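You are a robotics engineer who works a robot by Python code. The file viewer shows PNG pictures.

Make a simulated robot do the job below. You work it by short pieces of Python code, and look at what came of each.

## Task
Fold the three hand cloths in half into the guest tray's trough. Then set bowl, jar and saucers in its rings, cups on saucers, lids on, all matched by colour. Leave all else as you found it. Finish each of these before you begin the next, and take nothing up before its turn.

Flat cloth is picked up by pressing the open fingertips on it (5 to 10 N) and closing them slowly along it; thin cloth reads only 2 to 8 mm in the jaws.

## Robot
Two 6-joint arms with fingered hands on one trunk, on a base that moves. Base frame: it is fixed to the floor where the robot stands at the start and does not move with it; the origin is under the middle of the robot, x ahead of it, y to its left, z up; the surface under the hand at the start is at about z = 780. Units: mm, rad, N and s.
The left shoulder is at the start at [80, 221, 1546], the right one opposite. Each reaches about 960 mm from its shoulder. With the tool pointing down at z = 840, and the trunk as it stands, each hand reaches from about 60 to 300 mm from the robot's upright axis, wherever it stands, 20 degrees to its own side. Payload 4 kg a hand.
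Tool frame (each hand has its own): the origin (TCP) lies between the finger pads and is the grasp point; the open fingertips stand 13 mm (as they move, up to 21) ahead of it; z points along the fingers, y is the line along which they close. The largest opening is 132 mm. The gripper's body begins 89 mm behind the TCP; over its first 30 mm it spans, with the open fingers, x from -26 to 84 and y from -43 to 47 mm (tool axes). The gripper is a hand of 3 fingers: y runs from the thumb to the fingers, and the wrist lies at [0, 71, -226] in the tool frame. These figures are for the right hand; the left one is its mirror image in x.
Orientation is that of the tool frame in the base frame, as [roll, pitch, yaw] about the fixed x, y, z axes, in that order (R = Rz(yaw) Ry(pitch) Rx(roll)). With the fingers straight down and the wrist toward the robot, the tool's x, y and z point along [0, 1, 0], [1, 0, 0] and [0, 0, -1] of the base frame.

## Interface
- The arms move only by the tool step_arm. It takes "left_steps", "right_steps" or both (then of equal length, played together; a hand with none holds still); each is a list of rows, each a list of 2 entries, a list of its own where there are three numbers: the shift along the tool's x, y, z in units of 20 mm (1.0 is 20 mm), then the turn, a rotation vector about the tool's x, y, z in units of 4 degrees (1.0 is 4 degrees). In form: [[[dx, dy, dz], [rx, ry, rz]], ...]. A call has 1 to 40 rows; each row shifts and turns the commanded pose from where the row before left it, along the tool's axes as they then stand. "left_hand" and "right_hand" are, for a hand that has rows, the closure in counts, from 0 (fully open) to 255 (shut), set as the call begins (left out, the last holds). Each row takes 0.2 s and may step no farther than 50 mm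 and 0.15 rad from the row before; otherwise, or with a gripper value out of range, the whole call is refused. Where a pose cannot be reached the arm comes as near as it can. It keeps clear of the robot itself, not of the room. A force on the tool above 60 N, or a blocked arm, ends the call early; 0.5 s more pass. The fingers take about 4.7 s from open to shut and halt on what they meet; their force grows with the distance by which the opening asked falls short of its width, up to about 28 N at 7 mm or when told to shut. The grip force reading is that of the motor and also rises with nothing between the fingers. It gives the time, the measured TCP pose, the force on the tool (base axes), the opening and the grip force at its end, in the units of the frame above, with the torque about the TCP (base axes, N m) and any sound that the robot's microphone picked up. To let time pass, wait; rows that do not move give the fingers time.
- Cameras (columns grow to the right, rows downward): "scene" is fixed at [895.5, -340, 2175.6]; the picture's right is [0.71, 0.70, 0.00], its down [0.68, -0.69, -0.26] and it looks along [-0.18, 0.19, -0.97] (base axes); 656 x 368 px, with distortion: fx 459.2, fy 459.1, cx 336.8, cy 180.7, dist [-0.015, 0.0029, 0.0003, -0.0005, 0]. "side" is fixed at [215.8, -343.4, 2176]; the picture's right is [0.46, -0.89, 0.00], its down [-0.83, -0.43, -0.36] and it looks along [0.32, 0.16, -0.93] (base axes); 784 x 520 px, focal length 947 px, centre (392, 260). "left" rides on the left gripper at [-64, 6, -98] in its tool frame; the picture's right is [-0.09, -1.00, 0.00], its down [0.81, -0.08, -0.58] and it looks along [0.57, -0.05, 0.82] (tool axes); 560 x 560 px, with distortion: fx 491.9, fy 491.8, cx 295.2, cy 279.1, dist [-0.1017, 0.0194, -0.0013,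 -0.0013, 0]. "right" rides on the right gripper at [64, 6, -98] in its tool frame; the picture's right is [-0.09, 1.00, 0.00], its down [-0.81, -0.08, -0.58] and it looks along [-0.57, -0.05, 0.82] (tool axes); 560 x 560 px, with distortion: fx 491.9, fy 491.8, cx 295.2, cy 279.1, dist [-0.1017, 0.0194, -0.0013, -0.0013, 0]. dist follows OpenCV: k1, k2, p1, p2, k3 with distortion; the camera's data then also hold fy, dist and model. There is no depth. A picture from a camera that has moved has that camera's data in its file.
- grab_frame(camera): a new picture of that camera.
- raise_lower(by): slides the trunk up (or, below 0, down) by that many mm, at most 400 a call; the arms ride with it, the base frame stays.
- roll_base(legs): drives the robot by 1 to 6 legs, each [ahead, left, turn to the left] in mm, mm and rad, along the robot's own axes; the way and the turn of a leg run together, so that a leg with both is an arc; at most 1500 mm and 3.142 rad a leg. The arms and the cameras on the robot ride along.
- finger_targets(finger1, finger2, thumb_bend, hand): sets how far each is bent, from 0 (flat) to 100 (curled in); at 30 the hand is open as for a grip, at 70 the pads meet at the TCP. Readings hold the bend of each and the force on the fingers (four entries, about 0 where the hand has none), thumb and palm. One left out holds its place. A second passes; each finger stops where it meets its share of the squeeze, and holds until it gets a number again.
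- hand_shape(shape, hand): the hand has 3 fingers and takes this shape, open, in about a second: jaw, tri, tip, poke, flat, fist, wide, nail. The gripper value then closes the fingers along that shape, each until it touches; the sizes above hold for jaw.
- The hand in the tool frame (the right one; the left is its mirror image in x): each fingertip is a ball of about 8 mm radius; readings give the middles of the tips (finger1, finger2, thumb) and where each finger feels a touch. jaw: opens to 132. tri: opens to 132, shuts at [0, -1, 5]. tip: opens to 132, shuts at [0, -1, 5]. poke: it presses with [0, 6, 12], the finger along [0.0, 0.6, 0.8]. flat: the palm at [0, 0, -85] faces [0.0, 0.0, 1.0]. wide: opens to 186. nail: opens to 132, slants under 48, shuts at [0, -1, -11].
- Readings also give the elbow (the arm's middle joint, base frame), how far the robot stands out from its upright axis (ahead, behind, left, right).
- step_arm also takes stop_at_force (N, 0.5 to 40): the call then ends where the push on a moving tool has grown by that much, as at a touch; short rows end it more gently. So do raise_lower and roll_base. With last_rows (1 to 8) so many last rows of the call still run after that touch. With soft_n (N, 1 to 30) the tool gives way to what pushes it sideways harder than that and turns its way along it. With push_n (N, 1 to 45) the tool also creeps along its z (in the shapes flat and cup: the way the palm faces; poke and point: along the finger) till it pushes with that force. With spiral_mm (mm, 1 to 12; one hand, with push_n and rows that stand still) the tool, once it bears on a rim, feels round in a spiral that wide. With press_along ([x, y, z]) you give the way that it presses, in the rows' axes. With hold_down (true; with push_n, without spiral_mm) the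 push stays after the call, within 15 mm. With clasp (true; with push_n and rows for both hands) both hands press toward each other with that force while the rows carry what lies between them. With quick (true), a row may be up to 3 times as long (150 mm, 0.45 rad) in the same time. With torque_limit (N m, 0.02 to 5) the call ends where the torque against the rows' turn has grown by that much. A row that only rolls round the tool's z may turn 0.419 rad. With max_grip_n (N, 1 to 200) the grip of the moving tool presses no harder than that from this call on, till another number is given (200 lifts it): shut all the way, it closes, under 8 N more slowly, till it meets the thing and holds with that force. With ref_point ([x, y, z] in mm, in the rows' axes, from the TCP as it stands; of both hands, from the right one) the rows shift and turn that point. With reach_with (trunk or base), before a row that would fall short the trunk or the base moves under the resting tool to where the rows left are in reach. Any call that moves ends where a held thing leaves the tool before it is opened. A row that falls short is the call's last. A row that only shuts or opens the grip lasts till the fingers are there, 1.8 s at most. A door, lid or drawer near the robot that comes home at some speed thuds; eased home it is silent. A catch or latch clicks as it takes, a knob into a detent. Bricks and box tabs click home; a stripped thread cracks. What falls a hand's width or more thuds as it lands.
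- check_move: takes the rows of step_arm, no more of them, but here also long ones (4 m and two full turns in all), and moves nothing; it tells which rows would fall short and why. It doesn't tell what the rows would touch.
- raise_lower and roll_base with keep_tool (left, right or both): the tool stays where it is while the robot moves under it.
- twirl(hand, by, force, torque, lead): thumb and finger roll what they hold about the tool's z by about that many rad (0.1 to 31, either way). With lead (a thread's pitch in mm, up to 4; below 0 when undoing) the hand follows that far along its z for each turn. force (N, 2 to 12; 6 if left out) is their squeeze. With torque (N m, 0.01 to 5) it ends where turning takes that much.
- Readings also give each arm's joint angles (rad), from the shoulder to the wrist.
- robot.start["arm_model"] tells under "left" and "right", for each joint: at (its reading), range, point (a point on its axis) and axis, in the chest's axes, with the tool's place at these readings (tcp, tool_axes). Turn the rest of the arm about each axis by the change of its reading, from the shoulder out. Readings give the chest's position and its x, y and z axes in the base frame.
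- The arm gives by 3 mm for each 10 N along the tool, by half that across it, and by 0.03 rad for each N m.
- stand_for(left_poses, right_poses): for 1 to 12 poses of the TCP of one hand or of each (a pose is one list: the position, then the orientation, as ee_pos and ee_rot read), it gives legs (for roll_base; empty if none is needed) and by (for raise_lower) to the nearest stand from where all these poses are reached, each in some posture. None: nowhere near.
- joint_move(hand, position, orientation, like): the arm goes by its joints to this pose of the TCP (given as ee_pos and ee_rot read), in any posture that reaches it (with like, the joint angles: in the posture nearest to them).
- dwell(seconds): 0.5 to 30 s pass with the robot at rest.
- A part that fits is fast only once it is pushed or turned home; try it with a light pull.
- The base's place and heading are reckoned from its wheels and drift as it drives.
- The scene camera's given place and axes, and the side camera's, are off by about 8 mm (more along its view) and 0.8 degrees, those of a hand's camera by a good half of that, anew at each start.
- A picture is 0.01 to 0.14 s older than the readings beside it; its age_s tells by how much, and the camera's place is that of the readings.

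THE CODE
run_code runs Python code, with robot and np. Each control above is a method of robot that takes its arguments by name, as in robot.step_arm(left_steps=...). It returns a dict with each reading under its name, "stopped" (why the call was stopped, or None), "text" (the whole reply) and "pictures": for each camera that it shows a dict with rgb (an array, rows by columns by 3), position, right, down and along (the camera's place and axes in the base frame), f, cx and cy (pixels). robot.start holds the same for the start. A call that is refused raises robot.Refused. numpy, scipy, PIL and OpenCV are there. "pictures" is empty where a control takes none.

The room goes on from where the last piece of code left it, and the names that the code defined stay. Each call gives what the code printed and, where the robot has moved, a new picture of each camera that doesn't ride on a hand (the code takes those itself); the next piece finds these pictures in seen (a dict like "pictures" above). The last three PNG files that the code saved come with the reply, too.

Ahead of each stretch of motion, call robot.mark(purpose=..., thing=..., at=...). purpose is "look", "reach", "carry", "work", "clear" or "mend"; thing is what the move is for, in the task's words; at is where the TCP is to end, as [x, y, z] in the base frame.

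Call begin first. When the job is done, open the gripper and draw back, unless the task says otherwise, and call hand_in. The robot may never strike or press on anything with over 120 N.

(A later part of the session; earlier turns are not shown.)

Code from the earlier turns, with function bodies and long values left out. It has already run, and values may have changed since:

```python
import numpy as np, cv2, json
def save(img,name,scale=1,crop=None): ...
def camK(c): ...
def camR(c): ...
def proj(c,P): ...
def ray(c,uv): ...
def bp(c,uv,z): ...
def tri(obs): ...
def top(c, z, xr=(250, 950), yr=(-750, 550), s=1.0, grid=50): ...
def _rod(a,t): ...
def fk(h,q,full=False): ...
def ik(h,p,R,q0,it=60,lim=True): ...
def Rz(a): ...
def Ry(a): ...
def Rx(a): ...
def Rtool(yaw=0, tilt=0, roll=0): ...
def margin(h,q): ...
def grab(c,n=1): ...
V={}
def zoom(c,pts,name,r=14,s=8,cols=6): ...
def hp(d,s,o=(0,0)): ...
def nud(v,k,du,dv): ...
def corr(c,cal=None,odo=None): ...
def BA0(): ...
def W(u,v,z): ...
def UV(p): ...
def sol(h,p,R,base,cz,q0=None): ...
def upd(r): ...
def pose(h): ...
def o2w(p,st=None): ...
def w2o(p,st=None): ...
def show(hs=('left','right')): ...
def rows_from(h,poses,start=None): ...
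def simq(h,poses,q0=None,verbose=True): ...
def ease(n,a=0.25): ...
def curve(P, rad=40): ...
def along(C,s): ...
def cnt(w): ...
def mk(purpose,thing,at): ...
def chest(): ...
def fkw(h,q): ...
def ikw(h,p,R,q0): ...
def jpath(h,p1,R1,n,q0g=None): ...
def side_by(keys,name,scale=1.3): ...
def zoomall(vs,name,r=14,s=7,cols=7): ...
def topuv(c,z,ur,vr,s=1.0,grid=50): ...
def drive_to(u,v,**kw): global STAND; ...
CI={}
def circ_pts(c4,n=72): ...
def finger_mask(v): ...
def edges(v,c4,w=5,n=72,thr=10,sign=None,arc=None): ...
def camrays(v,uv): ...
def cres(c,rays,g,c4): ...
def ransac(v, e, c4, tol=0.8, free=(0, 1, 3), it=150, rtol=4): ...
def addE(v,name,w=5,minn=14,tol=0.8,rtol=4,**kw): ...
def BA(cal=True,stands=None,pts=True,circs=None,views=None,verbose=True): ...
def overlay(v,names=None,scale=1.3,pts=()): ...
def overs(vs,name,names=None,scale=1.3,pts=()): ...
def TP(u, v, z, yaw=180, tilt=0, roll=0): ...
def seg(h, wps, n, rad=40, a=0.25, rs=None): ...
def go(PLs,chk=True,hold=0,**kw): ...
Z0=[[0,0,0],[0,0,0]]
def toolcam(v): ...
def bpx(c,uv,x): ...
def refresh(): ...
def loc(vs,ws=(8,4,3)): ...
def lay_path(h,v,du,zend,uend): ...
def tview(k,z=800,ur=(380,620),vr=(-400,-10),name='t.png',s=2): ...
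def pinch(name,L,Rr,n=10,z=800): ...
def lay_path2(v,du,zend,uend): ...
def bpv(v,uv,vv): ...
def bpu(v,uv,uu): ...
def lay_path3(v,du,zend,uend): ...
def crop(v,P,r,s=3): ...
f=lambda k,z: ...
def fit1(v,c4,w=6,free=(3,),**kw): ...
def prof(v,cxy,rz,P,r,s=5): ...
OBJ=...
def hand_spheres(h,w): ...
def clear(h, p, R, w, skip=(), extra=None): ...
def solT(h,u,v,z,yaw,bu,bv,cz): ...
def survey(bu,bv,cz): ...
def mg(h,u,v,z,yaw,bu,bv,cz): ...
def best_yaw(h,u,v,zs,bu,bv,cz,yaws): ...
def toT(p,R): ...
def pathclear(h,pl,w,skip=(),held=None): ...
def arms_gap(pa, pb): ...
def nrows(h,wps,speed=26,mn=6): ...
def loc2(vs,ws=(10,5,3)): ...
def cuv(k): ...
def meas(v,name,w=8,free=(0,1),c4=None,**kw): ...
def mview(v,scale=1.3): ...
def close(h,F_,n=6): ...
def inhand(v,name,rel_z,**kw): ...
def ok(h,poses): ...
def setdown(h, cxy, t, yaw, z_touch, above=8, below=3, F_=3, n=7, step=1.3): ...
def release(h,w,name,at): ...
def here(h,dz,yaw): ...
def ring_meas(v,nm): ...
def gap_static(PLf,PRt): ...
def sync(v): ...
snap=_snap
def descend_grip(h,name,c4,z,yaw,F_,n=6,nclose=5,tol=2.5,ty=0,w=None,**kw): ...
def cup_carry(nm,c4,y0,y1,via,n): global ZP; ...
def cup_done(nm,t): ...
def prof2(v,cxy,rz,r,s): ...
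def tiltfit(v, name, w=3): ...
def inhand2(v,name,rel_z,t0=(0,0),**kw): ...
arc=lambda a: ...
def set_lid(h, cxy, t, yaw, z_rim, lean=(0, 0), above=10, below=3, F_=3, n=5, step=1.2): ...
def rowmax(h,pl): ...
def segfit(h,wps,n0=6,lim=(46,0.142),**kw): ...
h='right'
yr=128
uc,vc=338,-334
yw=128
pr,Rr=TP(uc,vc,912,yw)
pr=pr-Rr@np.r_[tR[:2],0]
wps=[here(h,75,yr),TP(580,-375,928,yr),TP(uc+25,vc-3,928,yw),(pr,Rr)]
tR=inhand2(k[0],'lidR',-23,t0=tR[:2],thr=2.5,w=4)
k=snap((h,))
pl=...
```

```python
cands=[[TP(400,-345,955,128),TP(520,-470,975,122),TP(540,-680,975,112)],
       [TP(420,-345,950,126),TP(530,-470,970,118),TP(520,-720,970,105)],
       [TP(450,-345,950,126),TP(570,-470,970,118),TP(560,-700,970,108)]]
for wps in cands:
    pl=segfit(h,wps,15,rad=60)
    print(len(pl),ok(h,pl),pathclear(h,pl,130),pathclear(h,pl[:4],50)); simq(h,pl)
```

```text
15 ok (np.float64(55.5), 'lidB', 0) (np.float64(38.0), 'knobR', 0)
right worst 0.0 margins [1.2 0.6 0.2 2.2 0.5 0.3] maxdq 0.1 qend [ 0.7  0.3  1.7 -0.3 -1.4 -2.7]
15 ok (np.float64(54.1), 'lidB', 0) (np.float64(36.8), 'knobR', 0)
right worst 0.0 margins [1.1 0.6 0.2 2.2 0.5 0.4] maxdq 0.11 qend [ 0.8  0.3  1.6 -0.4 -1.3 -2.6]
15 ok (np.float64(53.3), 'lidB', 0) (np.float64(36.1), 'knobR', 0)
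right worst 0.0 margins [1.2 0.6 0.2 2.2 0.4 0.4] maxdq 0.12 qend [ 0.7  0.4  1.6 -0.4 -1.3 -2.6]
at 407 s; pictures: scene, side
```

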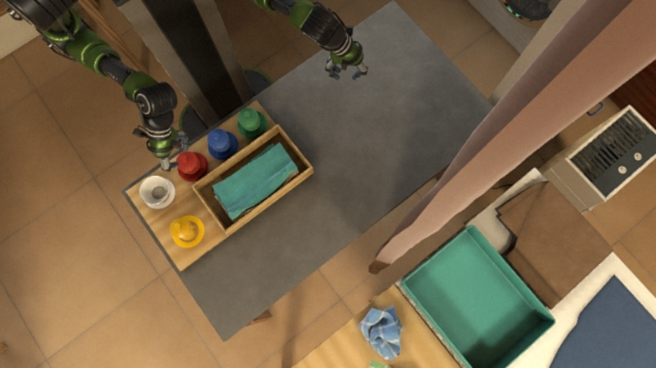

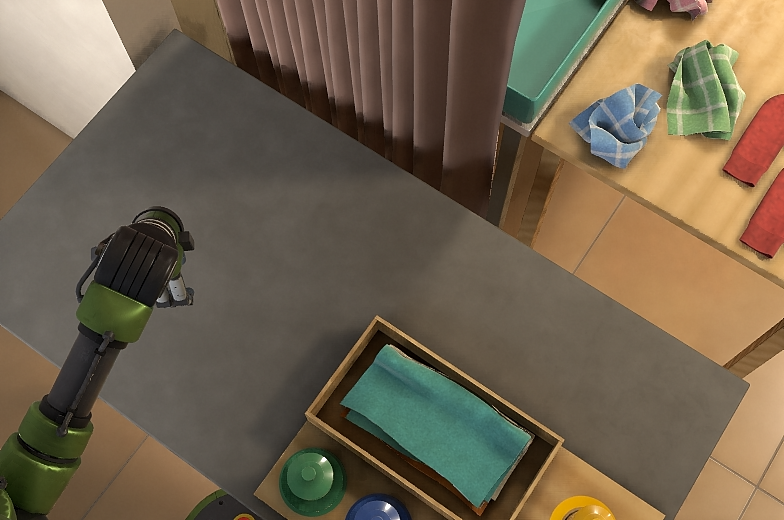

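```python
wps=[TP(410,-345,955,128),TP(520,-480,975,120),TP(480,-740,975,108)]
pl=segfit(h,wps,18,rad=60)
if ok(h,pl)!='ok': wps=cands[1]; pl=segfit(h,wps,18,rad=60)
mk('clear','red lid',wps[-1][0])
upd(robot.step_arm(right_steps=rows_from(h,pl),left_steps=[Z0]*len(pl),right_hand=0,left_hand=0)); show(('left','right'))
k=snap(('scene','side','right','left'))
save(V[k[0]]['rgb'],'a.png',4,crop=(105,85,335,290))
save(topuv(corr(V[k[1]]),835,(280,640),(-560,0),1.8),'b.png')
save(V[k[2]]['rgb'],'c.png',1.4)
for nm in ('lidG','lidB','lidR','bowl','roG','roB','roR','roW','roY'):
    try: meas(k[0],nm,w=3,thr=3)
    except Exception as e: print(nm,e)
```

```text
t 410.7 base [57.2, -109.7, -0.137] chest [61.9, -112.2, 1449.6]
left p [474.3 120.2 950.6] uv [449.3 190.6 950.6] rot [3.14, 0.002, -1.014] F [-0.7, 0.0, -0.7] M [0.02, -0.15, -0.01] gap 131.7 grip 0.0
    ff [0.0, 0.0, 0.0, 0.1, 0.0, 0.0] tips [[-11.8, 74.3, 4.4], [11.7, 73.8, 5.3], [-0.5, -74.8, 4.5]] q [0.087, -0.335, 0.0, 2.292, -0.384, -1.37, -2.569]
right p [ 373.7 -806.8  972.9] uv [ 481.3 -741.3  972.9] rot [3.138, 0.0, -2.971] F [-0.2, 0.3, 0.3] M [-0.03, -0.02, -0.02] gap 131.4 grip 0.1
    ff [0.1, 0.0, 0.0, 0.0, 0.1, 0.0] tips [[12.0, 73.9, 5.0], [-11.8, 74.2, 4.5], [0.1, -75.8, 4.0]] q [0.864, 0.279, 0.0, 1.696, -0.257, -1.326, -2.768]
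views ['scene102', 'side102', 'right102', 'left102']
scene102 lidG uv [ 339.9 -105.6  857.3] r 31.8 d [1.9 0.4 0. ] n 93 sd 0.31
scene102 lidB uv [ 339.7 -218.2  857.3] r 31.8 d [2.7 0.8 0. ] n 100 sd 0.33
scene102 lidR uv [ 341.4 -332.6  857.3] r 31.8 d [3.8 1.4 0. ] n 87 sd 0.34
scene102 bowl uv [ 340.6 -462.6  829.6] r 44.8 d [-3.4 -0.4  0. ] n 93 sd 0.28
scene102 roG uv [ 338.3 -103.5  792. ] r 48.8 d [-0.5  0.5  0. ] n 90 sd 0.34
scene102 roB uv [ 338.5 -217.9  792. ] r 48.9 d [-0.3  0.5  0. ] n 87 sd 0.25
scene102 roR uv [ 338.5 -332.6  792. ] r 48.6 d [-0.1  0.5  0. ] n 95 sd 0.26
scene102 roW uv [ 345.1 -462.5  792. ] r 48.8 d [-0.2  0.1  0. ] n 96 sd 0.39
scene102 roY uv [ 500.  -457.2  792.1] r 49.0 d [-0.4 -0.3  0. ] n 102 sd 0.15
at 411 s; pictures: scene, side, a.png, b.png, c.png
```

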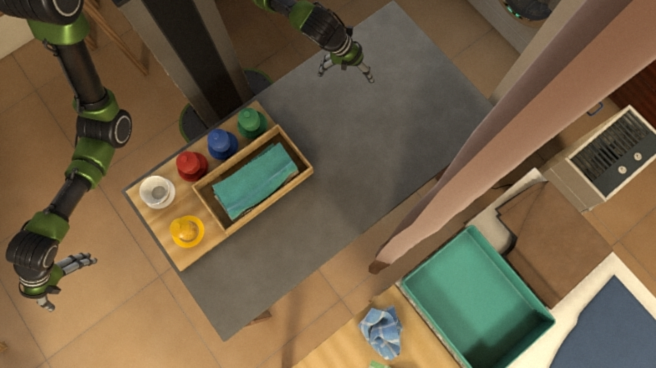

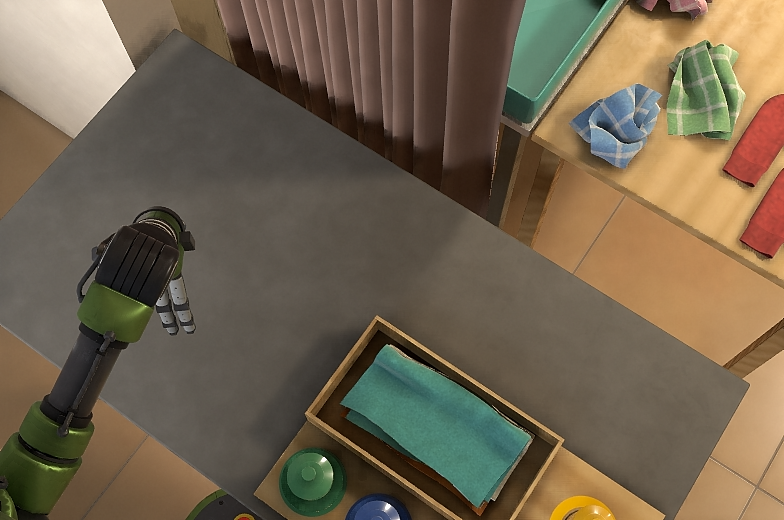

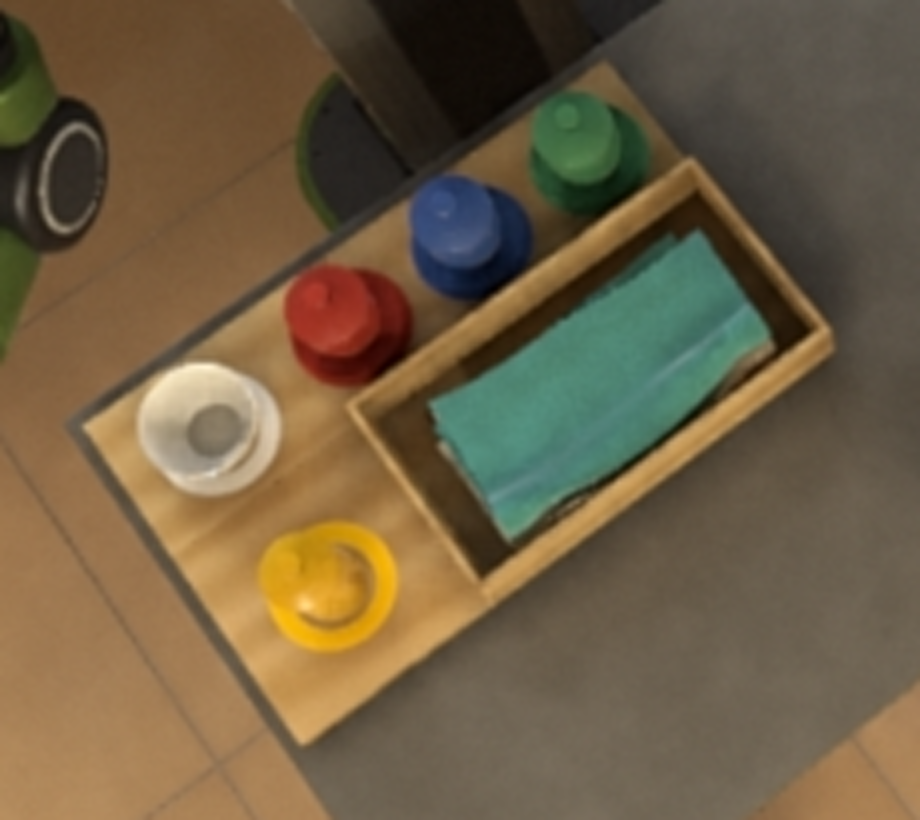

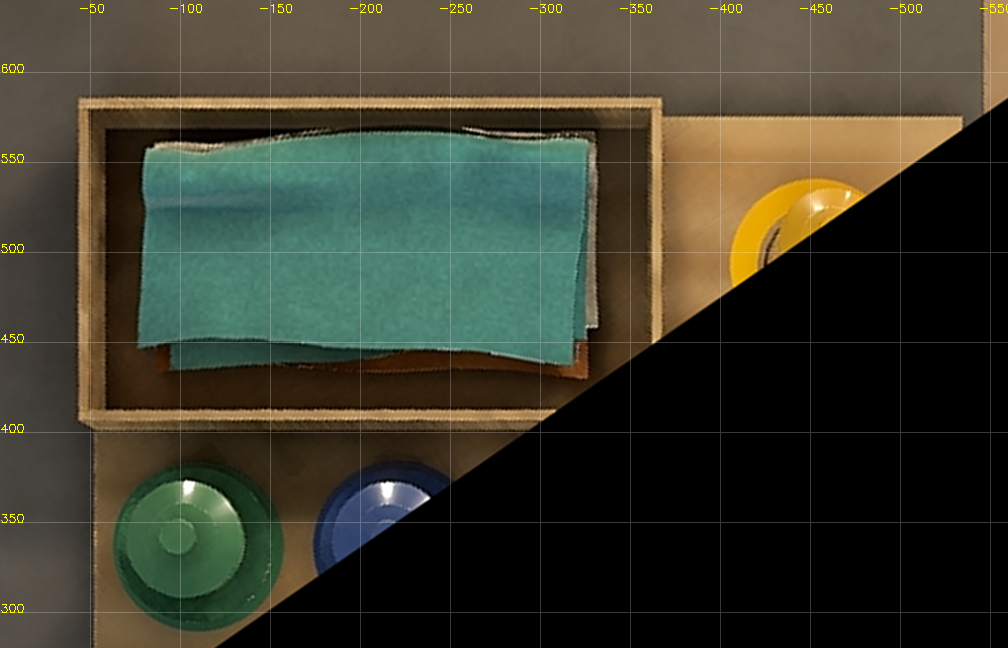

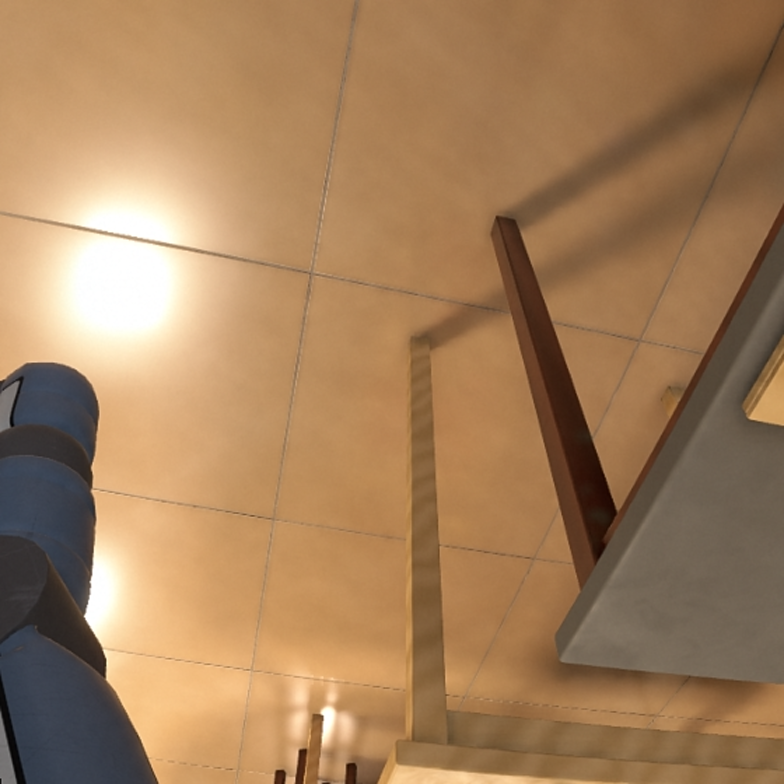

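```python
for v_ in ('right101','right99','left89','scene81','scene102'):
    for nm in ('bowl','roW'):
        try: meas(v_,nm,w=3,thr=3)
        except Exception as e: print(v_,nm,e)
print([k for k in V if k.startswith('scene')])
st=robot.start['pictures']
a=np.vstack([st['scene']['rgb'],V['scene102']['rgb']]); save(a,'a.png',1.4)
b=np.hstack([st['side']['rgb'],V['side102']['rgb']]); save(b,'b.png',1)
save(mview('right101'),'c.png')
```

```text
right101 bowl uv [ 343.3 -462.2  829.6] r 44.8 d [-0.7  0.   0. ] n 27 sd 0.23
right101 roW uv [ 344.5 -462.2  792. ] r 48.8 d [-0.7  0.4  0. ] n 29 sd 0.57
right99 bowl uv [ 343.4 -462.3  829.6] r 44.8 d [-0.6 -0.1  0. ] n 26 sd 0.22
right99 roW uv [ 344.6 -462.3  792. ] r 48.8 d [-0.6  0.3  0. ] n 28 sd 0.35
left89 bowl uv [ 343.3 -461.8  829.6] r 44.8 d [-0.7  0.4  0. ] n 62 sd 0.21
left89 roW uv [ 344.7 -462.6  792. ] r 48.8 d [-0.5 -0.   0. ] n 61 sd 0.28
scene81 bowl uv [ 334.7 -458.7  829.6] r 44.8 d [-9.4  3.5  0. ] n 55 sd 0.38
scene81 roW uv [ 345.  -462.1  792. ] r 48.8 d [-0.2  0.5  0. ] n 72 sd 0.33
scene102 bowl uv [ 340.6 -462.6  829.6] r 44.8 d [-3.4 -0.4  0. ] n 93 sd 0.28
scene102 roW uv [ 345.1 -462.5  792. ] r 48.8 d [-0.2  0.1  0. ] n 96 sd 0.39
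['scene0', 'scene1', 'scene2', 'scene6', 'scene7', 'scene8', 'scene10', 'scene12', 'scene13', 'scene14', 'scene15', 'scene16', 'scene17', 'scene19', 'scene20', 'scene21', 'scene22', 'scene23', 'scene24', 'scene26', 'scene29', 'scene34', 'scene42', 'scene48', 'scene53', 'scene59', 'scene64', 'scene69', 'scene74', 'scene78', 'scene80', 'scene81', 'scene102']
at 411 s; pictures: a.png, b.png, c.png
```

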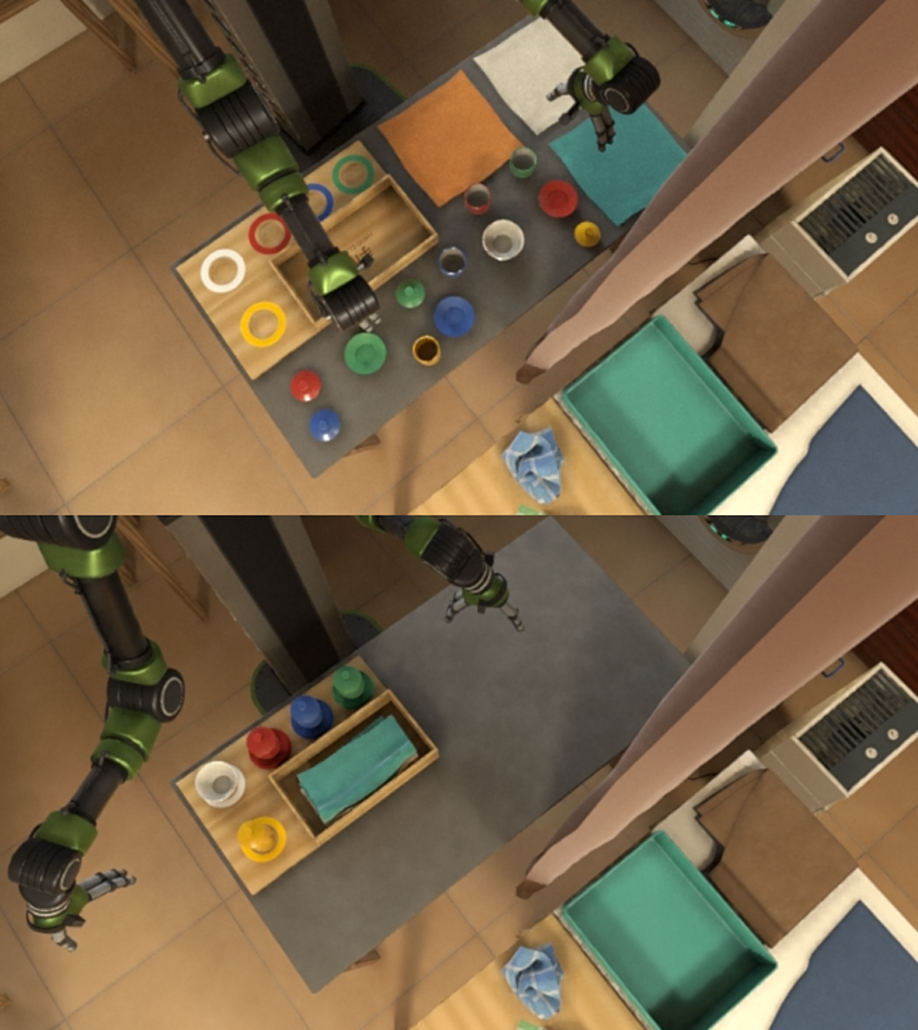

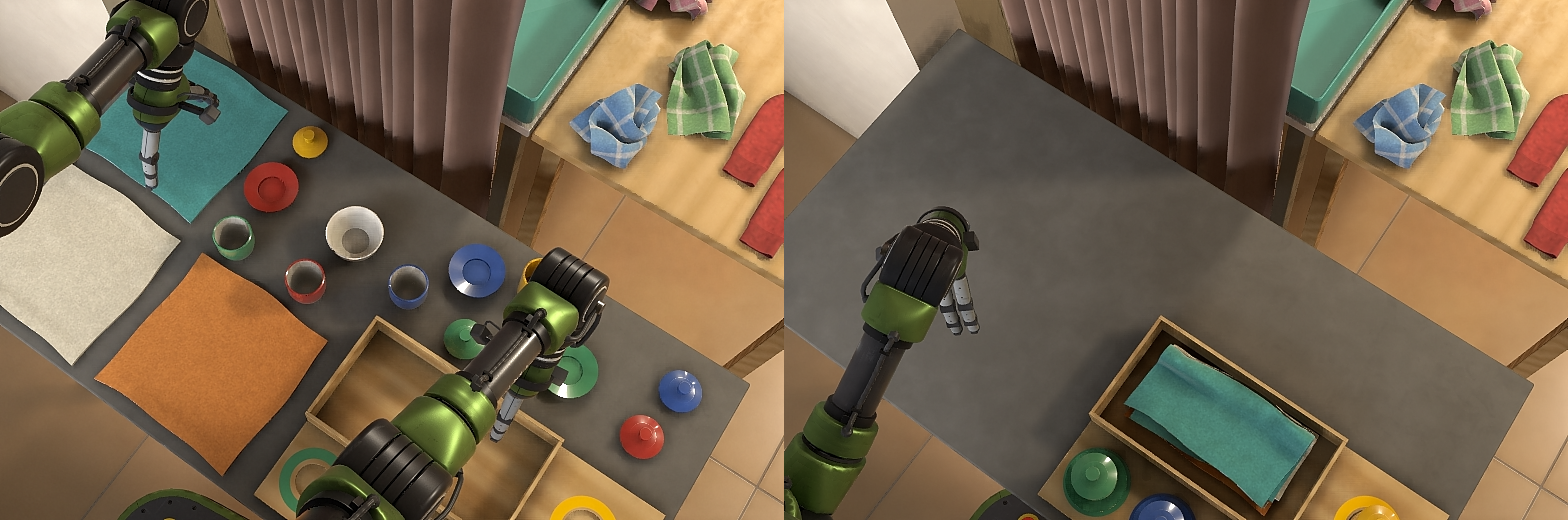

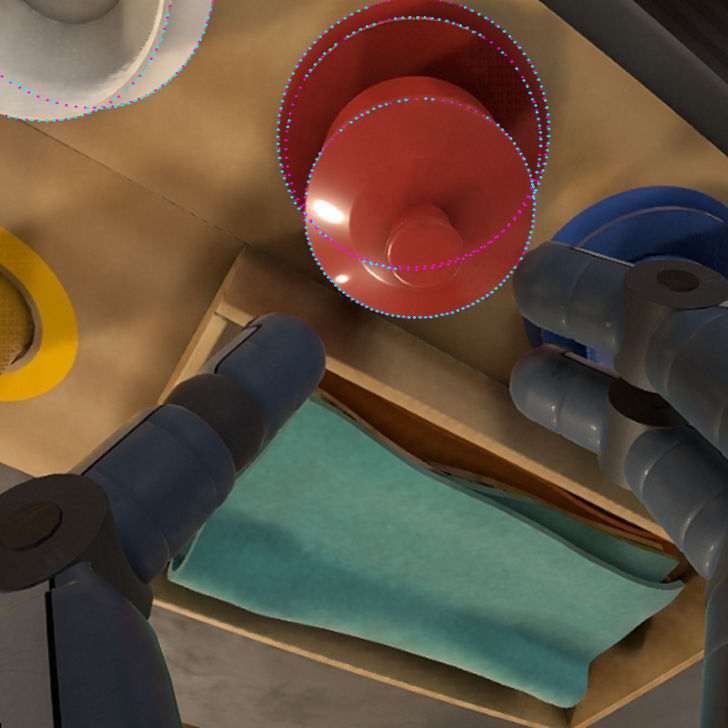

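Request:
hand_in()

```text
Handed in.
```

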